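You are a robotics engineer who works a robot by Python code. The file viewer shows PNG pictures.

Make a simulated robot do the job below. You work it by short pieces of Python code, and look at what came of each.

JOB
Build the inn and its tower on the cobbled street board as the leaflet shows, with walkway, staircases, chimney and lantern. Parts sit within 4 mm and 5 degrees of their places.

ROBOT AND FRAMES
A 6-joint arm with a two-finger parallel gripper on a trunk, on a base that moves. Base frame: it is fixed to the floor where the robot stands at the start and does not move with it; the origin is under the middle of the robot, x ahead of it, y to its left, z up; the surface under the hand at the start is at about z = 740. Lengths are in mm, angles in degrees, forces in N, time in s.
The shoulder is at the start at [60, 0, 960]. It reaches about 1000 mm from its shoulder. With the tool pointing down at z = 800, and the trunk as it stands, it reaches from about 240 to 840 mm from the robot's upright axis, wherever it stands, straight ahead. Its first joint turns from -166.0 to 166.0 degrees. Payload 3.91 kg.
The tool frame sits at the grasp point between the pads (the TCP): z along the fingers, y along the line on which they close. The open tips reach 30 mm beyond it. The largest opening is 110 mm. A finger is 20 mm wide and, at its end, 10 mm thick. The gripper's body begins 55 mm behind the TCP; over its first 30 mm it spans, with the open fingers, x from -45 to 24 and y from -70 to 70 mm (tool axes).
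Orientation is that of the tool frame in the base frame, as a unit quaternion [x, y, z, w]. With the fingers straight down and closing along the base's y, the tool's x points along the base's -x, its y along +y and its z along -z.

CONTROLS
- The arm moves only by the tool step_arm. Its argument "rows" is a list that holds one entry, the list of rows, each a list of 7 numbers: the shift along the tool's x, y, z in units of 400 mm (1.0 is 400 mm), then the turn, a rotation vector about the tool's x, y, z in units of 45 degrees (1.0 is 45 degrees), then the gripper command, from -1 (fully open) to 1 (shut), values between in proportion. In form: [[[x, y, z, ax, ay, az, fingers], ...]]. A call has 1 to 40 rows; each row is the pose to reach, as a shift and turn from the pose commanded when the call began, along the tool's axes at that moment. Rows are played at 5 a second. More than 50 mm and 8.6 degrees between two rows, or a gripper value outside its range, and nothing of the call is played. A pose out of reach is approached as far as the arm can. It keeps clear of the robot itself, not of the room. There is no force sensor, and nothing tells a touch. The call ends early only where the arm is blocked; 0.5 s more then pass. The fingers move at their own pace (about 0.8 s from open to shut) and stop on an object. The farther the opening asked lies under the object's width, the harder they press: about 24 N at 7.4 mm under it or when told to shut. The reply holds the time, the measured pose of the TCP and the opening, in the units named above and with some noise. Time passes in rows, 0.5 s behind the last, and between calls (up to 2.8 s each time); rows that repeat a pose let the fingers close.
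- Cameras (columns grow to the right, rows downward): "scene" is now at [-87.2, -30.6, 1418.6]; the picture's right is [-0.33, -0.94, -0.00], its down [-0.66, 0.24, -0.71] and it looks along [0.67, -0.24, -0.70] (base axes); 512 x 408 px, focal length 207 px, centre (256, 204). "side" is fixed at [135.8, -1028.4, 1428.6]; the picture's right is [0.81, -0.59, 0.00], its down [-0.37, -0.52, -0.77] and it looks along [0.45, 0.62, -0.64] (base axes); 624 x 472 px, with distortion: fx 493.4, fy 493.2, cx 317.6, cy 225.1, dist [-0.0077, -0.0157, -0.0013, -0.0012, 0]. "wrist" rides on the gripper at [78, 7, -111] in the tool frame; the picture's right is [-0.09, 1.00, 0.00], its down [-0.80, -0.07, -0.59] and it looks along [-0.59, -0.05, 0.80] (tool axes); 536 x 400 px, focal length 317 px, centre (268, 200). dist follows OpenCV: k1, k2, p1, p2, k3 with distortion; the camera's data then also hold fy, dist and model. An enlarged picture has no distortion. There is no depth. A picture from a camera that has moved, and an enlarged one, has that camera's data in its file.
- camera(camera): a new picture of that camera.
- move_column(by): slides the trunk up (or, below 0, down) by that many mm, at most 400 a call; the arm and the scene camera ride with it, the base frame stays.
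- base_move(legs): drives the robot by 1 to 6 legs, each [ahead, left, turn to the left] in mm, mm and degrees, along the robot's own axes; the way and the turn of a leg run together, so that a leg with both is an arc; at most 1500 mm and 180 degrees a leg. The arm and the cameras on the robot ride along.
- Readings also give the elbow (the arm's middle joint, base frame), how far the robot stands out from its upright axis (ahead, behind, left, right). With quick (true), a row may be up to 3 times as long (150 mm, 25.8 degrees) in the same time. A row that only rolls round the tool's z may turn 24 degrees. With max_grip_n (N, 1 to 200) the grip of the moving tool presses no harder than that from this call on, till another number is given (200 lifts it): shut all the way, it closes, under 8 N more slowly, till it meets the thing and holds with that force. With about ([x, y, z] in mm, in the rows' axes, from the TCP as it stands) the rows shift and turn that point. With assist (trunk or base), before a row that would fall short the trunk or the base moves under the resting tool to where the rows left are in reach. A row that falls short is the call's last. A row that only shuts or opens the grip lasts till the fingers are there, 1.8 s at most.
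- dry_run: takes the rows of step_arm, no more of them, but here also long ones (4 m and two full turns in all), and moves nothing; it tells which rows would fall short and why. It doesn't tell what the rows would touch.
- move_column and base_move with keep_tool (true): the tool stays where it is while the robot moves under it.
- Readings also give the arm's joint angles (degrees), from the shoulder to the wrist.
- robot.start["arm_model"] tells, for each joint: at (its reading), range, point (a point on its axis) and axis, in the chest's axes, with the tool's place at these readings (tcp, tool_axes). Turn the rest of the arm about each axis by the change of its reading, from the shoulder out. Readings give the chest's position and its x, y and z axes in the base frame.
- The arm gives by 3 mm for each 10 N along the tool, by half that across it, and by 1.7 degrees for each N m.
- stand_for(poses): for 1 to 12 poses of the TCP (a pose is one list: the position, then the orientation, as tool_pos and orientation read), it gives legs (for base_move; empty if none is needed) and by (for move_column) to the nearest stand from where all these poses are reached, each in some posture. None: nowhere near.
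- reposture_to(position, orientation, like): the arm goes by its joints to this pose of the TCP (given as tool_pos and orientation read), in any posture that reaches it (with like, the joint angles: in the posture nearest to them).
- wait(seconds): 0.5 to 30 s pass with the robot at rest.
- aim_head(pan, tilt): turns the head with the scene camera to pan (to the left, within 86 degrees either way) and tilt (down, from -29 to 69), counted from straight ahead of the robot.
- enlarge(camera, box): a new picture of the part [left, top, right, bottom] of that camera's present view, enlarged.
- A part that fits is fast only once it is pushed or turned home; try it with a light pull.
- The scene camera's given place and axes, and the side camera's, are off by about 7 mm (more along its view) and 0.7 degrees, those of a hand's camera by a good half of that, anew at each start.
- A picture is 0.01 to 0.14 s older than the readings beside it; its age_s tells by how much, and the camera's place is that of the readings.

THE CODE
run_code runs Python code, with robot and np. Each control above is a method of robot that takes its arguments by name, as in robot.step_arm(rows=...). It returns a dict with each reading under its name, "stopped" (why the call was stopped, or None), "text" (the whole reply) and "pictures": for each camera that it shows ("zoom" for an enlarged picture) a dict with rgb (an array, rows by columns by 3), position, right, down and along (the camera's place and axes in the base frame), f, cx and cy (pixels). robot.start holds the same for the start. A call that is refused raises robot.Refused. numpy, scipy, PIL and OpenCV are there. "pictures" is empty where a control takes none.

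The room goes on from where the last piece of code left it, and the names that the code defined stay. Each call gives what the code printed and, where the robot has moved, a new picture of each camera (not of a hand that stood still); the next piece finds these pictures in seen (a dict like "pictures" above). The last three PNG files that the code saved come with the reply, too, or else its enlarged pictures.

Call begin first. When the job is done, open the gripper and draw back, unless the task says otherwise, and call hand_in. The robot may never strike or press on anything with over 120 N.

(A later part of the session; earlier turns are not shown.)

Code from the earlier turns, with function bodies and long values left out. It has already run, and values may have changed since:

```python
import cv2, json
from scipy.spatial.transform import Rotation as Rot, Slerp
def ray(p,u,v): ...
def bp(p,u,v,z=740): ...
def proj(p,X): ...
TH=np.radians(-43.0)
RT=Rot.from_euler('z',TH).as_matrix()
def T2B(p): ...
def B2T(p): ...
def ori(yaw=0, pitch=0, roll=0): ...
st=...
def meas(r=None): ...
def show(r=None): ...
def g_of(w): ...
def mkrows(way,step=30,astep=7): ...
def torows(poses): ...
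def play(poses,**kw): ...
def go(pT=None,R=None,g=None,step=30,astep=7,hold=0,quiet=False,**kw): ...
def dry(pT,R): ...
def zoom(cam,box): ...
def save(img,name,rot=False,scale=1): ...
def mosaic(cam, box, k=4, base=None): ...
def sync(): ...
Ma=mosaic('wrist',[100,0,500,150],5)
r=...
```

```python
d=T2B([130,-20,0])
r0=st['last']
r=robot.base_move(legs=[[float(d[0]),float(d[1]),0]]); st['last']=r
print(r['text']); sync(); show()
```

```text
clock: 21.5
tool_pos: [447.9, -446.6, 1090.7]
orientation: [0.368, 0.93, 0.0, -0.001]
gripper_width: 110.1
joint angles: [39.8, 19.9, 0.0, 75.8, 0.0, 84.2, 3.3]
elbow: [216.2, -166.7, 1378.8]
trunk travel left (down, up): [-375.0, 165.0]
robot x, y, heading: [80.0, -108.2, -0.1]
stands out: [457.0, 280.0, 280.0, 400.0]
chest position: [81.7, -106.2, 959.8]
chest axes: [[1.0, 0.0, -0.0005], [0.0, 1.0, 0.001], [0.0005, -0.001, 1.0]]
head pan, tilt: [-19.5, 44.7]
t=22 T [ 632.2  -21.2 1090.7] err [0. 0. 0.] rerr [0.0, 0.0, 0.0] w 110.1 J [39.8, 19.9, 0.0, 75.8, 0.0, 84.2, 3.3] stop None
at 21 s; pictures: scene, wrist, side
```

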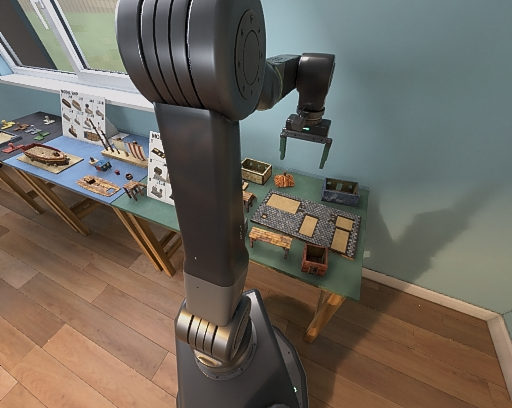

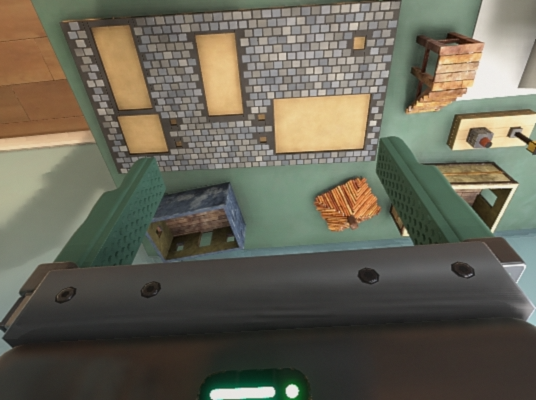

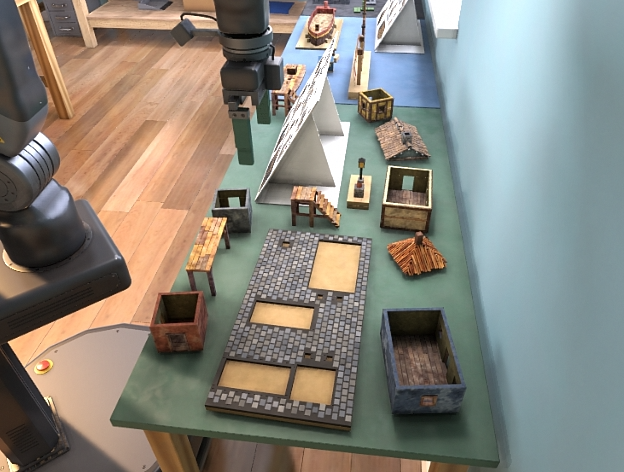

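```python
import pickle
views=[]
P0=robot.start['pictures']['wrist']; p_,R_=meas(robot.start)
def camT(P,p,R): 
    return R.T@(np.array(P['position'])-p), R.T@np.array([P['right'],P['down'],P['along']]).T
print(camT(P0,p_,R_)[0].tolist(), np.round(camT(P0,p_,R_)[1],4).tolist())
def snap(box=[0,0,536,200],k=2,name=None,tag=''):
    M=mosaic('wrist',box,k)
    M['pm'],M['Rm']=meas(); M['pc'],M['Rc']=st['p'].copy(),st['R'].copy(); M['J']=st['last']['joint angles']; M['chest']=st['last']['chest position']; M['chestax']=st['last']['chest axes']; M['tag']=tag; M['w']=st['last']['gripper_width']
    views.append(M)
    if name: save(M['rgb'],name,True)
    return M
def lookpose(target,yaw,pitch,dist,roll=0,off=18):
    R=ori(yaw,pitch,roll)
    d=R@np.array([-np.sin(np.radians(off)),0,np.cos(np.radians(off))])
    cam=T2B(target)-d*dist
    return B2T(cam-R@np.array([78,7,-111.])),R
plan=[([700,-70,752],0,0,380,0),([700,-70,752],0,-18,380,0),([700,-70,752],45,-5,340,0),([700,-70,752],90,0,330,0),([700,-100,752],135,-15,330,0),([700,-70,752],90,-15,400,0),([700,-70,752],0,10,330,0),([700,-70,752],-45,-5,340,0),([700,-70,752],-90,-5,330,0),([700,-70,752],-140,-15,350,0),([700,-70,752],-60,-15,400,10),([700,-150,752],0,-15,290,-10),([700,20,752],0,-15,290,10)]
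for t,y,pi,ds,ro in plan:
    p,R=lookpose(t,y,pi,ds,ro); print(p, robot.stand_for(poses=[list(map(float,np.r_[T2B(p),Rot.from_matrix(R).as_quat()]))])['text'][:80].replace('\n',' '))
```

```text
[80.1, 5.419589380410608, -109.78938041061953] [[-0.0875, -0.8015, -0.5914], [0.9961, -0.0695, -0.0532], [0.0014, -0.5938, 0.8046]]
[ 660.6  -77.  1002.4] legs: [] by: 0.0
[ 739.9  -77.  1002.3] legs: [[0.0, -75.0, 0.0]] by: 0.0
[699.  -80.9 965.9] legs: [] by: 0.0
[707.  -94.  954.8] legs: [] by: 0.0
[684.2 -74.3 954.1] legs: [] by: 0.0
[ 707.   -44.3 1024. ] legs: [] by: 0.0
[641.2 -77.  947.6] legs: [] by: 0.0
[689.1 -69.  965.9] legs: [] by: 0.0
[693.  -63.8 956.2] legs: [] by: 0.0
[673.8 -82.8 974.1] legs: [] by: 0.0
[ 665.7 -117.9 1018.9] legs: [] by: 0.0
[ 731.1 -128.3  913. ] legs: [] by: 0.0
[730.5 -15.5 910.6] legs: [] by: 0.0
at 21 s; pictures: scene, wrist, side
```

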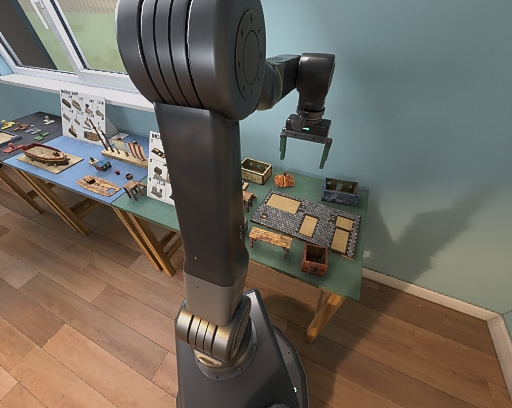

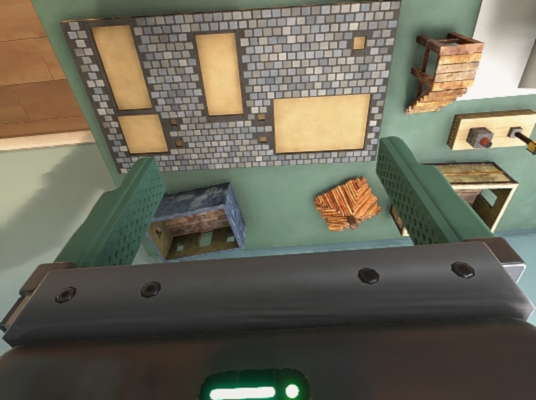

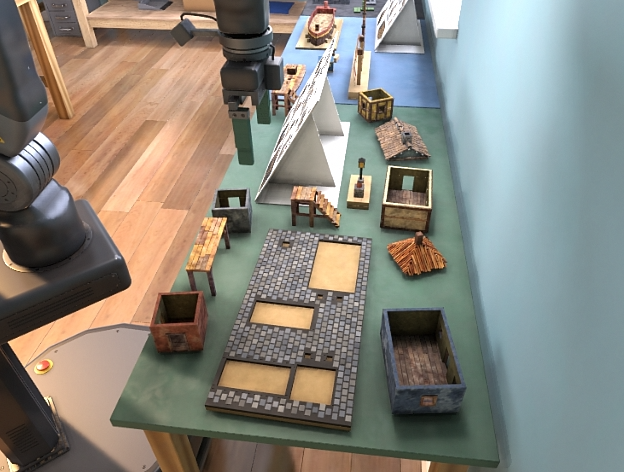

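```python
plan[1]=([690,-70,752],0,-12,360,0)
snap()
for t,y,pi,ds,ro in plan:
    p,R=lookpose(t,y,pi,ds,ro); go(p,R,hold=2); M=snap()
    c,Rc=camT(M,M['pm'],M['Rm']); c2,Rc2=camT(M,M['pc'],M['Rc'])
    print('   cam in meas',c,np.round(Rot.from_matrix(Rc).as_rotvec(degrees=True),2).tolist(),' in cmd',c2,np.round(Rot.from_matrix(Rc2).as_rotvec(degrees=True),2).tolist())
pickle.dump(views,open('views.pkl','wb'))
```

```text
t=23 T [ 659.   -76.1 1000.3] err [-1.5  0.9 -2.1] rerr [-0.04, 0.11, -0.18] w 110.1 J [46.7, 28.3, 0.0, 79.1, 0.1, 72.5, -3.6] stop None
   cam in meas [  77.6    4.4 -110.9] [-27.84, -30.15, 91.4]  in cmd [  78.9    5.6 -108.9] [-27.69, -30.16, 91.57]
t=24 T [706.  -76.7 983.6] err [ 0.4  0.3 -1.6] rerr [0.3, -0.28, -0.21] w 110.1 J [46.2, 39.9, 0.0, 64.1, -0.4, 87.5, -3.0] stop None
   cam in meas [  78.4    7.1 -112.3] [-27.62, -30.16, 91.48]  in cmd [  78.2    6.9 -110.4] [-28.07, -30.16, 91.67]
t=26 T [700.  -79.4 965.2] err [ 1.1  1.5 -0.7] rerr [0.12, 0.02, 0.18] w 110.1 J [45.3, 36.4, 0.0, 73.4, -3.8, 73.6, -46.4] stop None
   cam in meas [  80.5    6.4 -111.8] [-27.52, -30.13, 91.42]  in cmd [  78.8    6.3 -111.1] [-27.68, -30.06, 91.25]
t=28 T [708.6 -94.7 954.5] err [ 1.6 -0.7 -0.3] rerr [0.11, -0.05, -0.08] w 110.1 J [48.2, 37.0, 0.0, 73.4, 0.2, 69.5, -95.1] stop None
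   cam in meas [  78.9    8.1 -112. ] [-27.75, -30.18, 91.47]  in cmd [  79.8    6.7 -111.5] [-27.78, -30.32, 91.51]
t=30 T [685.6 -74.  954.2] err [1.4 0.3 0.1] rerr [0.18, -0.12, 0.15] w 110.1 J [42.2, 29.9, 0.0, 89.0, -13.5, 51.0, -126.6] stop None
   cam in meas [  79.     7.5 -111.5] [-27.59, -30.24, 91.49]  in cmd [  79.9    6.7 -111.3] [-27.46, -30.43, 91.32]
t=32 T [ 706.6  -43.5 1023.5] err [-0.4  0.8 -0.5] rerr [0.24, -0.21, 0.11] w 110.1 J [37.4, 32.3, 0.0, 73.1, -15.2, 76.2, -80.6] stop None
   cam in meas [  79.9    5.9 -110.8] [-27.61, -30.08, 91.52]  in cmd [  79.4    6.7 -110.2] [-27.64, -30.42, 91.36]
t=35 T [642.  -77.9 948. ] err [ 0.8 -0.9  0.4] rerr [0.05, -0.1, -0.24] w 110.1 J [47.1, 26.1, 0.0, 92.8, 0.9, 51.0, -4.5] stop None
   cam in meas [  79.     7.6 -110.1] [-27.58, -30.15, 91.47]  in cmd [  78.3    7.  -110.2] [-27.62, -30.29, 91.69]
t=37 T [689.1 -68.9 966.2] err [0.  0.1 0.3] rerr [0.08, -0.16, 0.1] w 110.1 J [46.9, 35.4, 0.0, 73.7, 3.4, 74.6, 40.0] stop None
   cam in meas [  77.7    7.1 -112.3] [-27.54, -30.21, 91.53]  in cmd [  77.9    6.8 -112.5] [-27.73, -30.08, 91.46]
t=39 T [693.6 -63.5 955.5] err [ 0.6  0.3 -0.7] rerr [0.28, 0.08, -0.03] w 110.1 J [47.0, 35.0, 0.0, 75.7, 5.6, 69.7, 84.1] stop None
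   cam in meas [  77.4    6.7 -111.5] [-27.68, -30.02, 91.59]  in cmd [  77.1    7.5 -111.1] [-27.38, -29.88, 91.64]
t=41 T [674.  -82.4 974.3] err [0.1 0.4 0.2] rerr [0.16, -0.24, -0.24] w 110.1 J [51.9, 28.2, 0.0, 82.8, 13.2, 59.3, 125.5] stop None
   cam in meas [  78.5    9.2 -111.5] [-27.8, -30.17, 91.48]  in cmd [  78.3    9.1 -111.9] [-27.58, -29.95, 91.78]
t=44 T [ 665.3 -118.4 1018.6] err [-0.4 -0.5 -0.3] rerr [0.01, -0.17, 0.07] w 110.1 J [58.6, 31.2, 0.0, 70.0, 17.8, 82.5, 42.7] stop None
   cam in meas [  77.7    7.6 -111.6] [-27.73, -30.11, 91.51]  in cmd [  77.5    6.6 -111.4] [-27.9, -30.01, 91.43]
t=47 T [ 732.5 -126.5  913.5] err [1.4 1.7 0.5] rerr [0.16, 0.1, -0.1] w 110.1 J [47.3, 49.4, 0.0, 62.4, -11.2, 82.4, -2.8] stop None
   cam in meas [  76.9    6.3 -111.3] [-27.71, -30.27, 91.41]  in cmd [  75.5    7.5 -112.7] [-27.74, -30.06, 91.52]
t=48 T [731.7 -13.7 910.2] err [ 1.2  1.8 -0.4] rerr [-0.13, 0.02, 0.09] w 110.1 J [43.3, 48.3, 0.0, 60.9, 9.8, 85.8, -1.1] stop None
   cam in meas [  77.     6.8 -112.7] [-27.72, -30.14, 91.49]  in cmd [  75.6    8.8 -112.3] [-27.59, -30.22, 91.4]
at 48 s; pictures: scene, wrist, side, 172_zoom.png, 173_zoom.png, 174_zoom.png
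```

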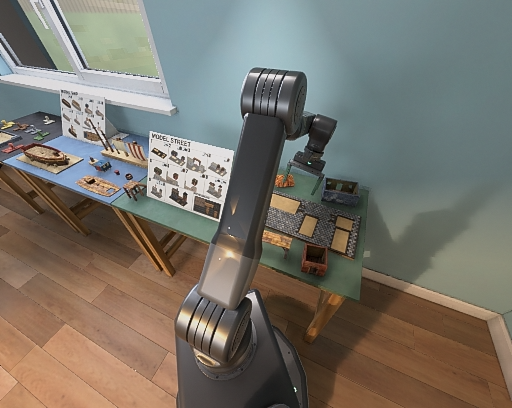

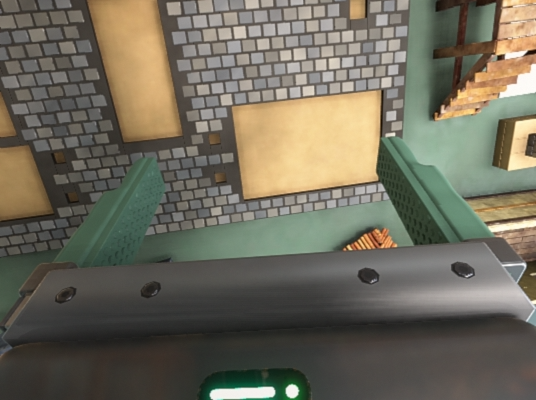

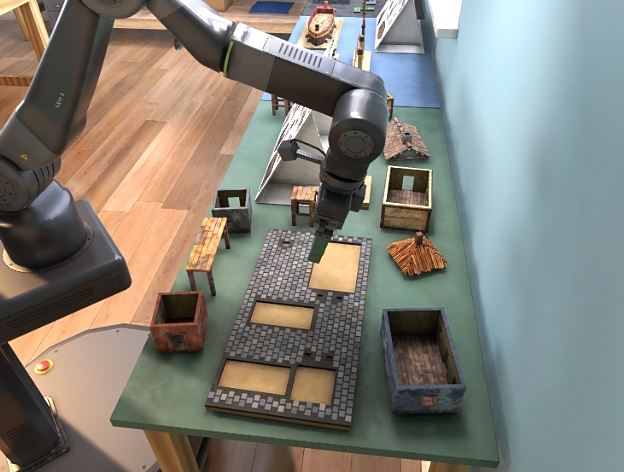

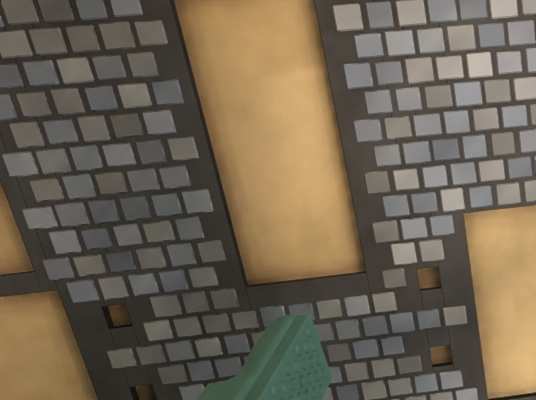

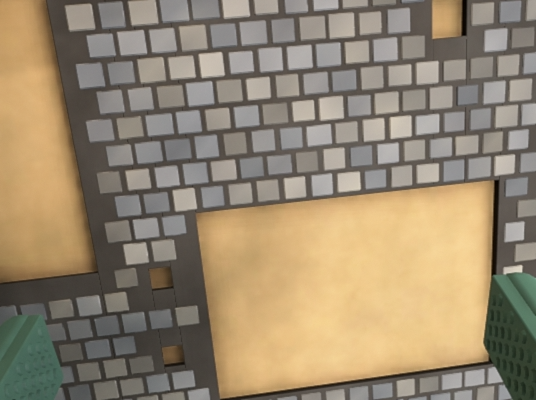

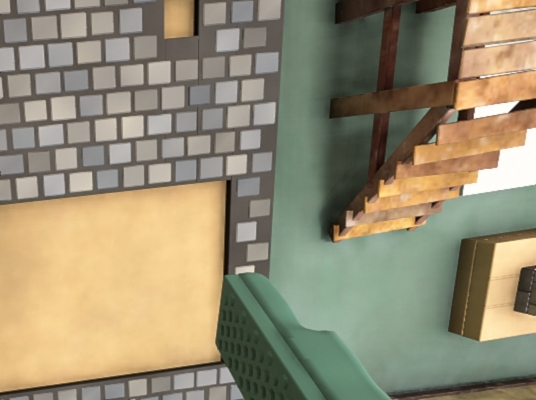

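```python
def ortho(P,z,x0,x1,y0,y1,s=3,interp=cv2.INTER_CUBIC):
    # picture as seen from the robot: up=+X, left=+Y (table frame); pixel (c,r) centre <-> Y=y1-(c+.5)/s, X=x1-(r+.5)/s
    W=int(round((y1-y0)*s)); H=int(round((x1-x0)*s))
    cc,rr=np.meshgrid(np.arange(W),np.arange(H))
    pts=np.stack([x1-(rr+.5)/s,y1-(cc+.5)/s,np.full(cc.shape,float(z))],-1).reshape(-1,3)@RT.T
    uv=proj(P,pts)-0.5
    return cv2.remap(P['rgb'],uv[:,0].reshape(H,W).astype('f4'),uv[:,1].reshape(H,W).astype('f4'),interp)
BX=(560,850,-310,170)
os_=[ortho(v,754,*BX,s=3) for v in views]
save(np.vstack([np.hstack([cv2.resize(o,None,fx=.33,fy=.33,interpolation=cv2.INTER_AREA) for o in (os_+[os_[0]*0]*2)[i*4:i*4+4]]) for i in range(4)]),'o.png')
save(os_[2],'o1.png')
```

```text
at 48 s; pictures: o.png, o1.png
```

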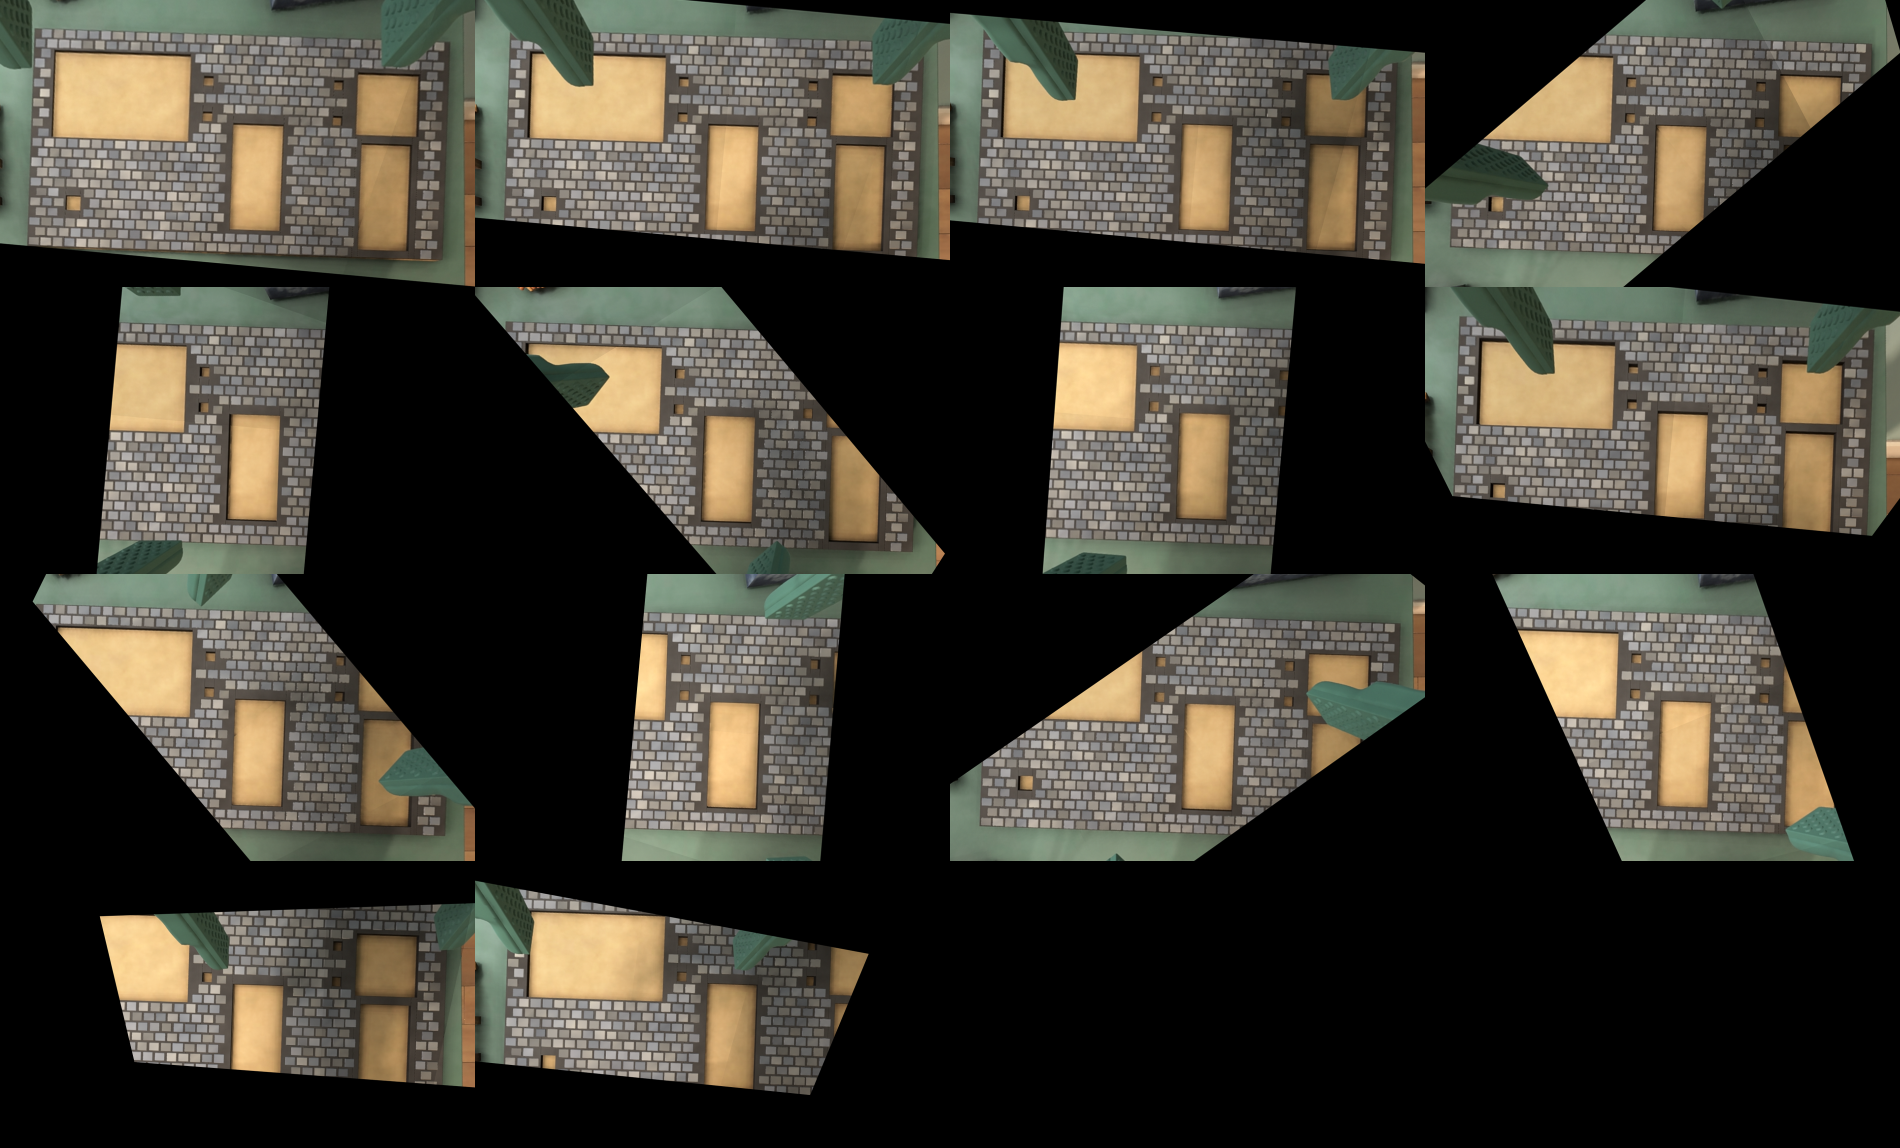

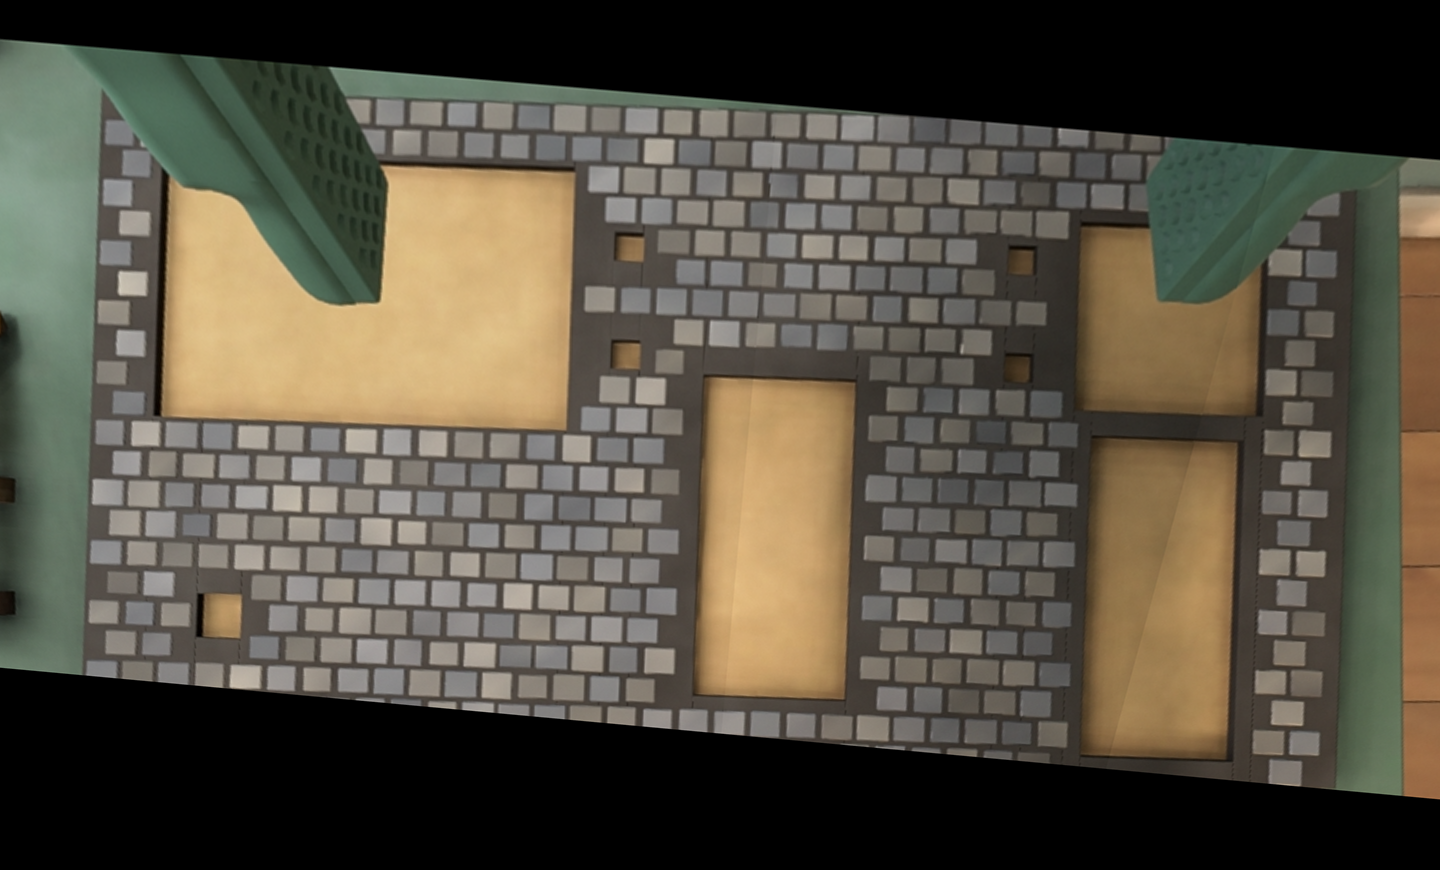

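```python
from scipy.optimize import least_squares
from scipy.sparse import lil_matrix
def prep(o):
    g=cv2.cvtColor(o,cv2.COLOR_RGB2GRAY).astype('f4'); g=np.log(g+10)
    return cv2.GaussianBlur(g,(0,0),1.0)-cv2.GaussianBlur(g,(0,0),9)
def cobmask(o):
    f=cv2.GaussianBlur(o,(0,0),1.5).astype(int); mx=f.max(2); mn=f.min(2)
    bad=((f[...,1]-f[...,0]>14)&(f[...,1]-f[...,2]>2))|((f[...,0]-f[...,2])>0.33*mx)|(mx<8)
    return ~bad
def match(refp,refm,o,cents,hw=36,sr=21,thr=0.75):
    g=prep(o); m=cobmask(o); out={}
    for i,(c,r) in enumerate(cents):
        if r-hw-sr<0 or c-hw-sr<0 or r+hw+sr>g.shape[0] or c+hw+sr>g.shape[1]: continue
        res=cv2.matchTemplate(g[r-hw-sr:r+hw+sr,c-hw-sr:c+hw+sr],refp[r-hw:r+hw,c-hw:c+hw],cv2.TM_CCOEFF_NORMED)
        y,x=np.unravel_index(res.argmax(),res.shape)
        if res[y,x]<thr or min(x,y)==0 or max(x,y)==2*sr: continue
        if m[r+y-sr-hw:r+y-sr+hw,c+x-sr-hw:c+x-sr+hw].mean()<0.97: continue
        dx=0.5*(res[y,x-1]-res[y,x+1])/(res[y,x-1]-2*res[y,x]+res[y,x+1]); dy=0.5*(res[y-1,x]-res[y+1,x])/(res[y-1,x]-2*res[y,x]+res[y+1,x])
        out[i]=(c+x-sr+dx,r+y-sr+dy)
    return out
ref=os_[0]; refp=prep(ref); refm=cobmask(ref); hw=30
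cents=[(c,r) for c in range(60,1400,30) for r in range(60,820,30) if refm[r-hw:r+hw,c-hw:c+hw].mean()>0.99 and refp[r-hw:r+hw,c-hw:c+hw].std()>0.12]
print(len(cents))
def o2w(c,r,z,box=BX,s=3): return T2B([box[1]-r/s,box[3]-c/s,z])
obs=[]
for vi,(v,o) in enumerate(zip(views,os_)):
    m=match(refp,refm,o,cents,hw=hw,sr=24,thr=0.7); ids=list(m)
    a=np.array([cents[i] for i in ids],'f4'); b=np.array([m[i] for i in ids],'f4')
    H,inl=cv2.findHomography(a,b,cv2.RANSAC,1.0); inl=inl.ravel()>0
    e=np.linalg.norm(cv2.perspectiveTransform(a[None],H)[0]-b,axis=1)[inl]
    print(vi,len(ids),inl.sum(),'rms px %.2f'%np.sqrt((e**2).mean()),'shift mm',(b-a)[inl].mean(0)/3)
    for i,k in zip(ids,inl):
        if k: obs.append((vi,i,*proj(v,o2w(*m[i],754))[0]))
obs=np.array(obs)
```

```text
365
0 365 365 rms px 0.01 shift mm [ 0. -0.]
1 307 307 rms px 0.15 shift mm [-0.1  0.7]
2 315 313 rms px 0.18 shift mm [-1.3  0.7]
3 235 235 rms px 0.17 shift mm [-2.8  1.7]
4 199 186 rms px 0.19 shift mm [-4.4  4.3]
5 192 181 rms px 0.20 shift mm [-4.4  6.1]
6 225 224 rms px 0.17 shift mm [-4.1  3.2]
7 286 286 rms px 0.16 shift mm [-0.8  0.5]
8 186 186 rms px 0.17 shift mm [2.1 1.9]
9 211 202 rms px 0.18 shift mm [2.  5.2]
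10 297 288 rms px 0.17 shift mm [1.7 7.1]
11 210 209 rms px 0.15 shift mm [2.2 3.4]
12 165 165 rms px 0.21 shift mm [-0.9  0. ]
13 175 175 rms px 0.16 shift mm [-0.7 -0.8]
at 48 s; pictures: none, as the robot has not moved
```

```python
NV=len(views); NP=len(cents)
Rcam=lambda P: np.array([P['right'],P['down'],P['along']]).T
def orth(R): return Rot.from_matrix(R).as_matrix()
vi=obs[:,0].astype(int); pi_=obs[:,1].astype(int)
pts0=np.array([o2w(c,r,754)[:2] for c,r in cents])
fs=np.array([v['f'] for v in views]); cxy=np.array([[v['cx'],v['cy']] for v in views])
C0=np.array([v['position'] for v in views]); RC0=np.array([orth(Rcam(v)) for v in views])
PM=np.array([v['pm'] for v in views]); RM=np.array([v['Rm'] for v in views])
PC=np.array([v['pc'] for v in views]); RCm=np.array([v['Rc'] for v in views])
tc_nom=np.array([78.3,6.9,-111.4]); Rc_nom=Rot.from_matrix([RM[i].T@RC0[i] for i in range(NV)]).mean().as_matrix()
tc_nom=np.mean([RM[i].T@(C0[i]-PM[i]) for i in range(NV)],0); print(tc_nom)
def unpack(x):
    he=x[:6]; zb=x[6]; fk=x[7]; dv=x[8:8+6*NV].reshape(NV,6); pts=pts0+x[8+6*NV:].reshape(NP,2)
    C=C0+dv[:,:3]; RC=Rot.from_rotvec(dv[:,3:],degrees=True).as_matrix()@RC0
    tc=tc_nom+he[:3]; Rc=Rot.from_rotvec(he[3:],degrees=True).as_matrix()@Rc_nom
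    Rt=RC@Rc.T; pt=C-Rt@tc
    return tc,Rc,754+zb,1+fk/100,C,RC,pt,Rt,pts
PG=C0-(RC0@Rc_nom.T)@tc_nom; RG=RC0@Rc_nom.T
def rv(A,B): return Rot.from_matrix(A@np.transpose(B,(0,2,1))).as_rotvec(degrees=True)
def resid(x):
    tc,Rc,zb,fk,C,RC,pt,Rt,pts=unpack(x)
    X=np.c_[pts,np.full(NP,zb)][pi_]-C[vi]; Xc=np.einsum('nij,ni->nj',RC[vi],X)
    uv=cxy[vi]+fk*fs[vi,None]*Xc[:,:2]/Xc[:,2:]
    return np.r_[((uv-obs[:,2:])/0.25).ravel(),((pt-PM)/1.0).ravel(),(rv(Rt,RM)/0.12).ravel(),((pt-PG)/1.0).ravel(),(rv(Rt,RG)/0.12).ravel(),x[:3]/4,x[3:6]/0.5,x[7]/0.3]
n=8+6*NV+2*NP; x0=np.zeros(n); m=len(resid(x0))
Sp=lil_matrix((m,n),dtype=int)
for k in range(len(obs)):
    for rr in (2*k,2*k+1):
        Sp[rr,6:8]=1; Sp[rr,8+6*vi[k]:14+6*vi[k]]=1; Sp[rr,8+6*NV+2*pi_[k]:10+6*NV+2*pi_[k]]=1
Sp[2*len(obs):,:8+6*NV]=1
from scipy.optimize._numdiff import approx_derivative, group_columns
Sp=Sp.tocsr(); grp=group_columns(Sp); x=x0.copy()
for it in range(6):
    J=approx_derivative(resid,x,method='2-point',abs_step=1e-4,sparsity=(Sp,grp)); r=resid(x)
    A=(J.T@J).toarray(); x=x-np.linalg.solve(A+1e-6*np.eye(n),J.T@r)
sd=np.sqrt(np.diag(np.linalg.inv(A+1e-6*np.eye(n))))
tc,Rc,zb,fk,Cb,RCb,ptb,Rtb,ptsb=unpack(x)
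print('px rms',np.sqrt(np.mean(resid(x)[:2*len(obs)]**2))*0.25)
print('he',np.round(x[:8],2).tolist(),'sd',np.round(sd[:8],2).tolist(),'tc',tc,'zb',zb)
for nm,Pq,Rq in (('meas',PM,RM),('camgiven',PG,RG),('cmd',PC,RCm)):
    e=(ptb-Pq)@RT; er=rv(Rtb,Rq)@RT
    print(nm,'mean',np.round(e.mean(0),2).tolist(),'sd',np.round(e.std(0),2).tolist(),'rot',np.round(er.mean(0),2).tolist(),np.round(er.std(0),3).tolist())
print(np.c_[(ptb-PC)@RT,(ptb-PM)@RT,(ptb-PG)@RT])
```

```text
[  78.4    6.9 -111.5]
px rms 0.05489020034237632
he [3.03, 0.77, 0.73, -0.11, 0.11, 0.36, -0.74, 0.09] sd [0.42, 0.27, 1.39, 0.03, 0.03, 0.13, 1.29, 0.04] tc [  81.4    7.7 -110.7] zb 753.2598114702723
meas mean [0.19, -0.41, -0.01] sd [0.57, 0.62, 0.59] rot [-0.01, -0.01, 0.0] [0.066, 0.071, 0.04]
camgiven mean [-0.19, 0.41, 0.01] sd [0.55, 0.4, 0.56] rot [-0.0, 0.01, 0.0] [0.039, 0.036, 0.029]
cmd mean [0.64, 0.03, -0.38] sd [0.64, 0.66, 0.61] rot [0.1, -0.08, -0.02] [0.111, 0.119, 0.138]
[[ 0.1  0.3 -0.9  0.1  0.3 -0.9  0.1  0.5 -0. ]
 [-0.5 -0.9 -1.5  1.  -1.8  0.6  0.   0.5  1. ]
 [ 0.5 -0.  -1.2  0.1 -0.3  0.4  0.1 -0.3 -0.3]
 [ 0.6  0.  -0.6 -0.5 -1.5  0.1  0.7  0.7 -0.2]
 [ 1.  -0.3  0.1 -0.6  0.3  0.4  0.6  0.8 -0.1]
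 [ 1.1 -0.  -0.  -0.3 -0.3 -0.1 -0.5  0.4 -0.3]
 [ 0.3 -0.1 -0.8  0.7 -0.9 -0.2 -0.4  1.   0.1]
 [-0.2 -0.5 -0.6 -1.   0.4 -1.  -0.5 -0.2  0.6]
 [ 0.5 -0.1 -0.4  0.5 -0.2 -0.7  0.1  0.3 -1.4]
 [ 0.8 -0.1 -0.7  0.2 -0.4 -0.   0.3  0.3  0.2]
 [ 0.9 -0.2  0.4  0.8 -0.7  0.2 -0.7  1.2  0.1]
 [ 0.3 -0.5  0.5  0.7 -0.   0.8 -0.3  0.2  0.7]
 [ 1.7  1.4 -0.1  0.3 -0.3 -0.6 -1.3  0.4 -0.3]
 [ 1.9  1.6  0.5  0.7 -0.3  0.9 -1.  -0.   0.1]]
at 48 s; pictures: none, as the robot has not moved
```

```python
HE_t,HE_R,ZB,FK=tc.copy(),Rc.copy(),float(zb),float(fk)
def withpose(v,C,RC):
    P=dict(v); P['position']=np.array(C); P['right'],P['down'],P['along']=RC.T; P['f']=v.get('f0',v['f'])*FK; P['f0']=v.get('f0',v['f'])
    P['Rt']=RC@HE_R.T; P['pt']=C-P['Rt']@HE_t
    return P
cal=[withpose(v,Cb[i],RCb[i]) for i,v in enumerate(views[:NV])]
def buildref(s=3,box=BX):
    st_=[];ms=[]
    for P in cal:
        o=ortho(P,ZB,*box,s=s).astype('f4'); f=cv2.GaussianBlur(o,(0,0),1.5)
        bad=((f[...,1]-f[...,0]>14)&(f[...,1]-f[...,2]>2))|(f.max(2)<6)
        bad=cv2.dilate(bad.astype('u1'),np.ones((5*s,5*s)))>0
        o[bad]=np.nan; st_.append(o)
    import warnings
    with warnings.catch_warnings():
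        warnings.simplefilter('ignore'); m=np.nanmedian(np.array(st_),0)
    o0=ortho(cal[0],ZB,*box,s=s); m=np.where(np.isnan(m),o0,m)
    return m.astype('u1')
ref=buildref()
# board yaw from cobble rows
g=prep(ref); m=cobmask(ref); best=[]
yy,xx=np.nonzero(m)
for a in np.arange(-3,3,0.02):
    t=yy*np.cos(np.radians(a))-xx*np.sin(np.radians(a))
    best.append((max(abs((g[yy,xx]*np.exp(2j*np.pi*t/per)).sum()) for per in (29.7,30,30.3)),a))
print(max(best))
aa=max(best)[1]
TH_old=TH
TH=np.radians(-43.0-aa); RT=Rot.from_euler('z',TH).as_matrix()
BX=(570,850,-280,190)
ref=buildref(4)
def grid(o,box,s,step=20,col=(255,255,0)):
    o=o.copy(); x0,x1,y0,y1=box
    for X in np.arange(np.ceil(x0/step)*step,x1,step):
        r=int((x1-X)*s); cv2.line(o,(0,r),(12,r),col,1); cv2.putText(o,'%d'%X,(14,r+4),0,0.4,col,1)
    for Y in np.arange(np.ceil(y0/step)*step,y1,step):
        c=int((y1-Y)*s); cv2.line(o,(c,0),(c,12),col,1); cv2.putText(o,'%d'%Y,(c-12,25),0,0.4,col,1)
    return o
save(grid(ref,BX,4),'ref.png')
P=cal[1]; im=P['rgb'].copy()
for sy in (-1,1):
    for (a,b) in [((-10,55,30),(10,55,30)),((10,55,30),(10,55,-10)),((-10,55,30),(-10,55,-10)),((10,55,30),(10,65,30))]:
        uv=proj(P,[P['pt']+P['Rt']@(np.array(q)*[1,sy,1]) for q in (a,b)])-.5
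        cv2.line(im,tuple((uv[0]*16).astype(int)),tuple((uv[1]*16).astype(int)),(255,0,0),1,cv2.LINE_AA,4)
save(np.hstack([im[250:400,180:400],im[250:400,700:920]]),'f.png',False,4)
```

```text
(np.float64(32095.880578215223), np.float64(2.2800000000000047))
at 48 s; pictures: ref.png, f.png
```

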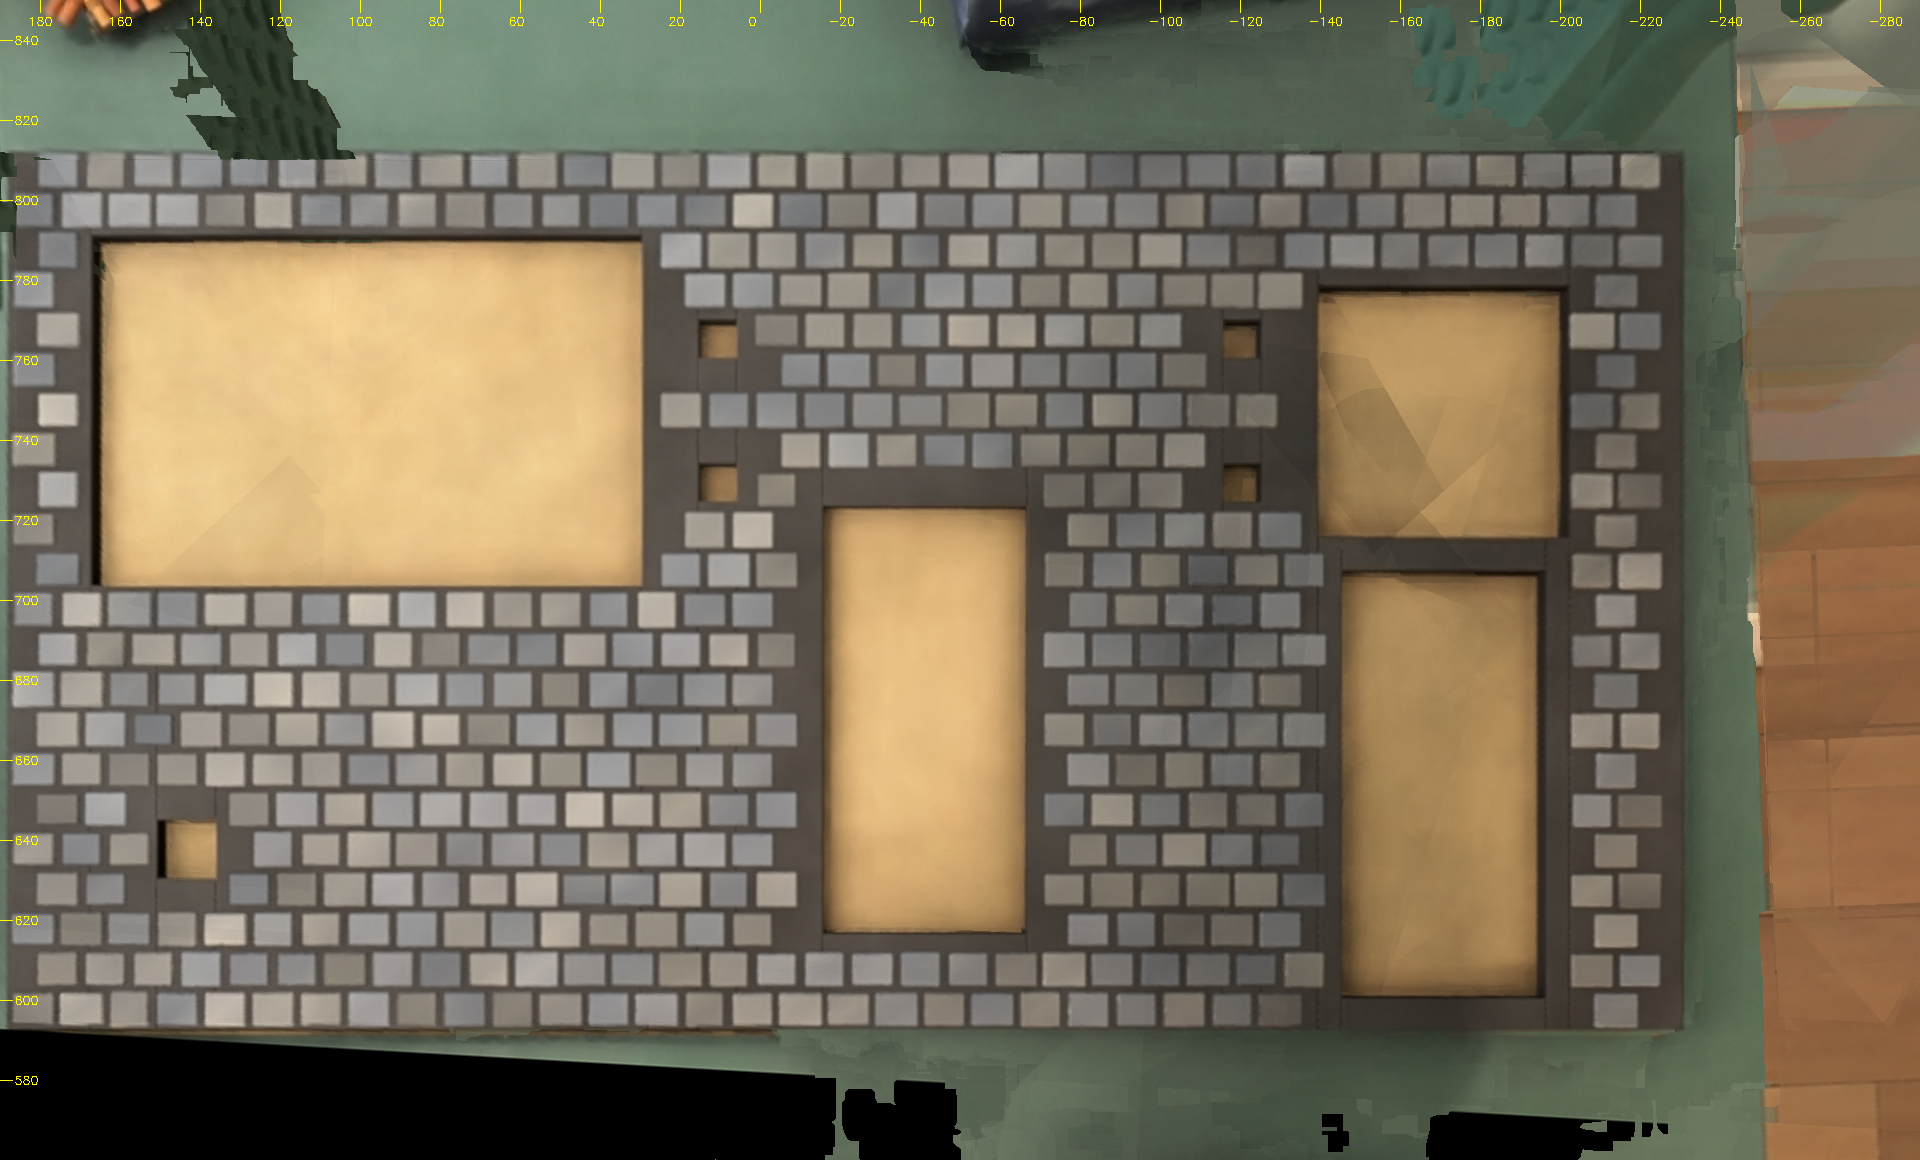

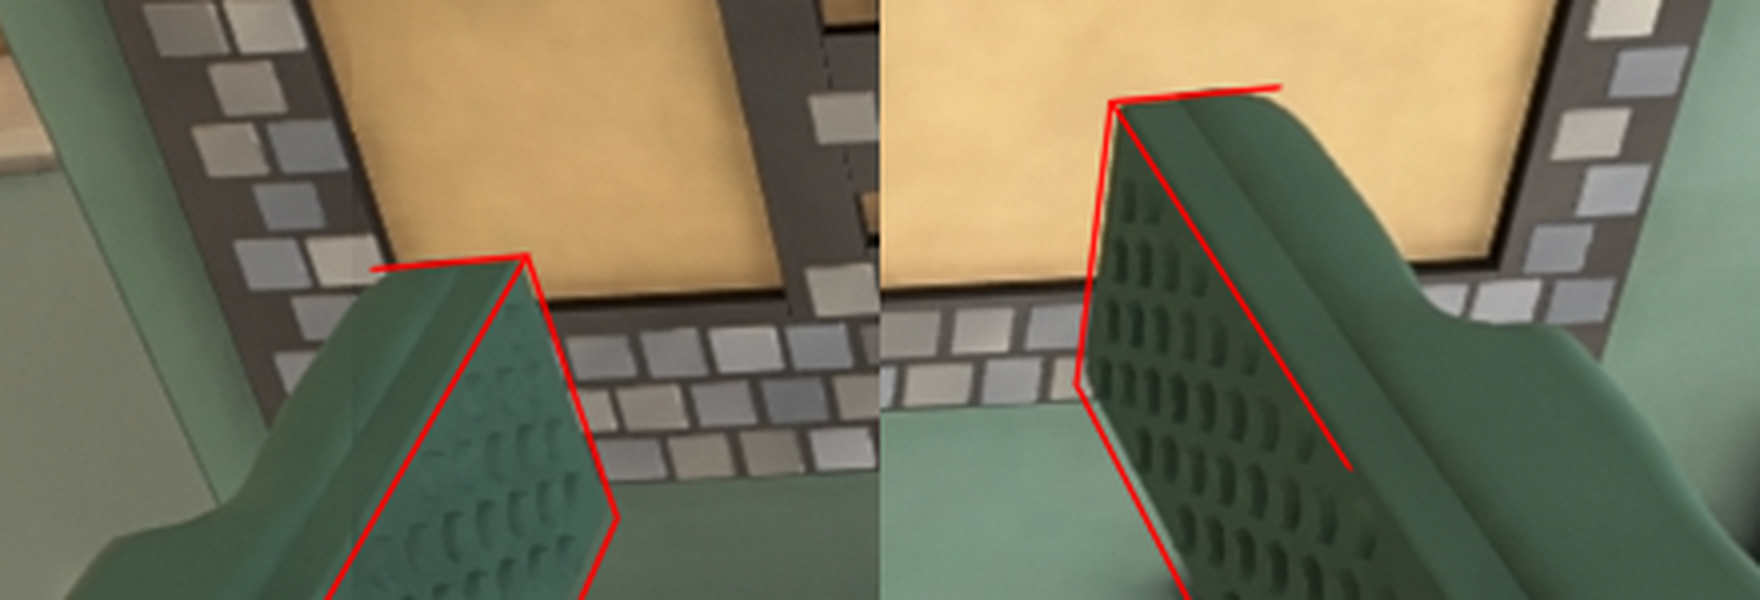

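```python
POCK=dict(inn=(747.25,98.1,87.5,137.3),tower=(747.1,-170.8,62.8,62.6),st1=(670.0,-41.25,107,51),st2=(654.1,-170.9,107,51),lant=(637.6,143.25,14.8,14.8),
          h1=(765.25,10.5,9.6,9.6),h2=(729.25,10.5,9.6,9.6),h3=(765.25,-120.5,9.6,9.6),h4=(729.25,-120.5,9.6,9.6))
BX=(570,850,-280,210); ref=buildref(3,BX); refp=prep(ref); refm=cobmask(ref); hw=24
def inboard(c,r):
    X=BX[1]-r/3; Y=BX[3]-c/3
    if not(593+7<X<812-7 and -230+7<Y<188-7): return False
    return all(abs(X-a)>w/2+7 or abs(Y-b)>h/2+7 for a,b,w,h in POCK.values())
cents=[(c,r) for c in range(48,1440,18) for r in range(48,800,18) if inboard(c,r) and refm[r-hw:r+hw,c-hw:c+hw].mean()>0.99 and refp[r-hw:r+hw,c-hw:c+hw].std()>0.1]
print(len(cents))
def fused(M,wc=0.0):
    Rg=orth(Rcam(M))@Rc_nom.T; pg=np.array(M['position'])-Rg@tc_nom
    p=(pg+M['pm']+wc*M['pc'])/(2+wc); R=Rot.from_matrix([Rg,M['Rm'],M['Rc']]).mean(weights=[1.5,1,wc*0.3+1e-9]).as_matrix()
    return p,R
def calview(M,p,R): return withpose(M,p+R@HE_t,R@HE_R)
def locate(P,verbose=True,sr=12):
    o=ortho(P,ZB,*BX,s=3); m=match(refp,refm,o,cents,hw=hw,sr=sr,thr=0.72); ids=list(m)
    P['nloc']=0
    if len(ids)<8:
        if verbose: print('  locate: too few',len(ids))
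        return P
    a=np.array([cents[i] for i in ids],'f4'); b=np.array([m[i] for i in ids],'f4')
    A_,inl=cv2.estimateAffine2D(a,b,method=cv2.RANSAC,ransacReprojThreshold=1.5); inl=inl.ravel()>0
    if inl.sum()<8: return P
    Xw=np.array([o2w(c,r,ZB,BX) for c,r in a[inl]]); uv=proj(P,np.array([o2w(c,r,ZB,BX) for c,r in b[inl]]))
    p0,R0=P['pt'],P['Rt']; sc=P['f']/635
    def f(x):
        Q=calview(P,p0+x[:3],Rot.from_rotvec(x[3:],degrees=True).as_matrix()@R0)
        return np.r_[((proj(Q,Xw)-uv)/(0.4*sc)).ravel(),x[:3]/0.7,x[3:]/0.07]
    s=least_squares(f,np.zeros(6),loss='soft_l1'); x=s.x
    Q=calview(P,p0+x[:3],Rot.from_rotvec(x[3:],degrees=True).as_matrix()@R0); Q['nloc']=int(inl.sum())
    if verbose: print('  locate n',inl.sum(),'rms %.2f'%np.sqrt(np.mean((proj(Q,Xw)-uv)**2)),'d',np.round(B2T(x[:3]),2).tolist(),np.round(B2T(x[3:]),2).tolist(),'tool',B2T(Q['pt']),'cmd err',B2T(Q['pt']-Q['pc']))
    return Q
V={}
def shot(tag,box=[0,0,536,264],k=3,loc=True,sv=False,wc=0.5):
    M=snap(box,k,tag=tag); views.pop(); P=calview(M,*fused(M,wc))
    if loc: P=locate(P)
    V[tag]=P
    if sv: save(P['rgb'],tag+'.png',True)
    return P
def fix(P): st['p'],st['R']=P['pt'].copy(),P['Rt'].copy()
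fix(cal[13])
def look(tag,t,yaw,pitch,dist,roll=0,**kw):
    p,R=lookpose(t,yaw,pitch,dist,roll); go(p,R,hold=2); return shot(tag,**kw)
go([620,-60,960],ori(0,-8))
look('n1',[540,-130,770],0,-8,300,sv=True)
look('n2',[530,150,770],0,-8,300,sv=True)
```

```text
857
t=50 T [620.2 -63.9 957.4] err [ 0.2 -3.9 -2.6] rerr [0.33, -0.16, -0.01] w 110.1 J [48.3, 29.8, 0.0, 85.0, -0.1, 73.0, -3.1] stop None
t=52 T [ 548.8 -138.8  941.3] err [-0.9 -1.8 -3.4] rerr [0.33, -0.16, -0.01] w 110.1 J [59.1, 26.1, 0.0, 94.1, -1.7, 67.6, -13.1] stop None
  locate n 319 rms 0.09 d [0.54, -0.01, -0.36] [0.11, -0.01, -0.0] tool [ 550.2 -139.2  941.7] cmd err [ 0.5 -2.2 -3. ]
t=55 T [538.8 139.7 943.6] err [-0.9 -3.3 -1.1] rerr [0.33, -0.16, -0.01] w 110.1 J [20.2, 22.7, 0.0, 97.7, 4.0, 66.7, 23.3] stop None
  locate n 433 rms 0.07 d [-0.62, -0.52, -0.67] [0.02, 0.05, -0.06] tool [539.1 139.7 943.2] cmd err [-0.6 -3.3 -1.4]
at 55 s; pictures: scene, wrist, side, n1.png, n2.png
```

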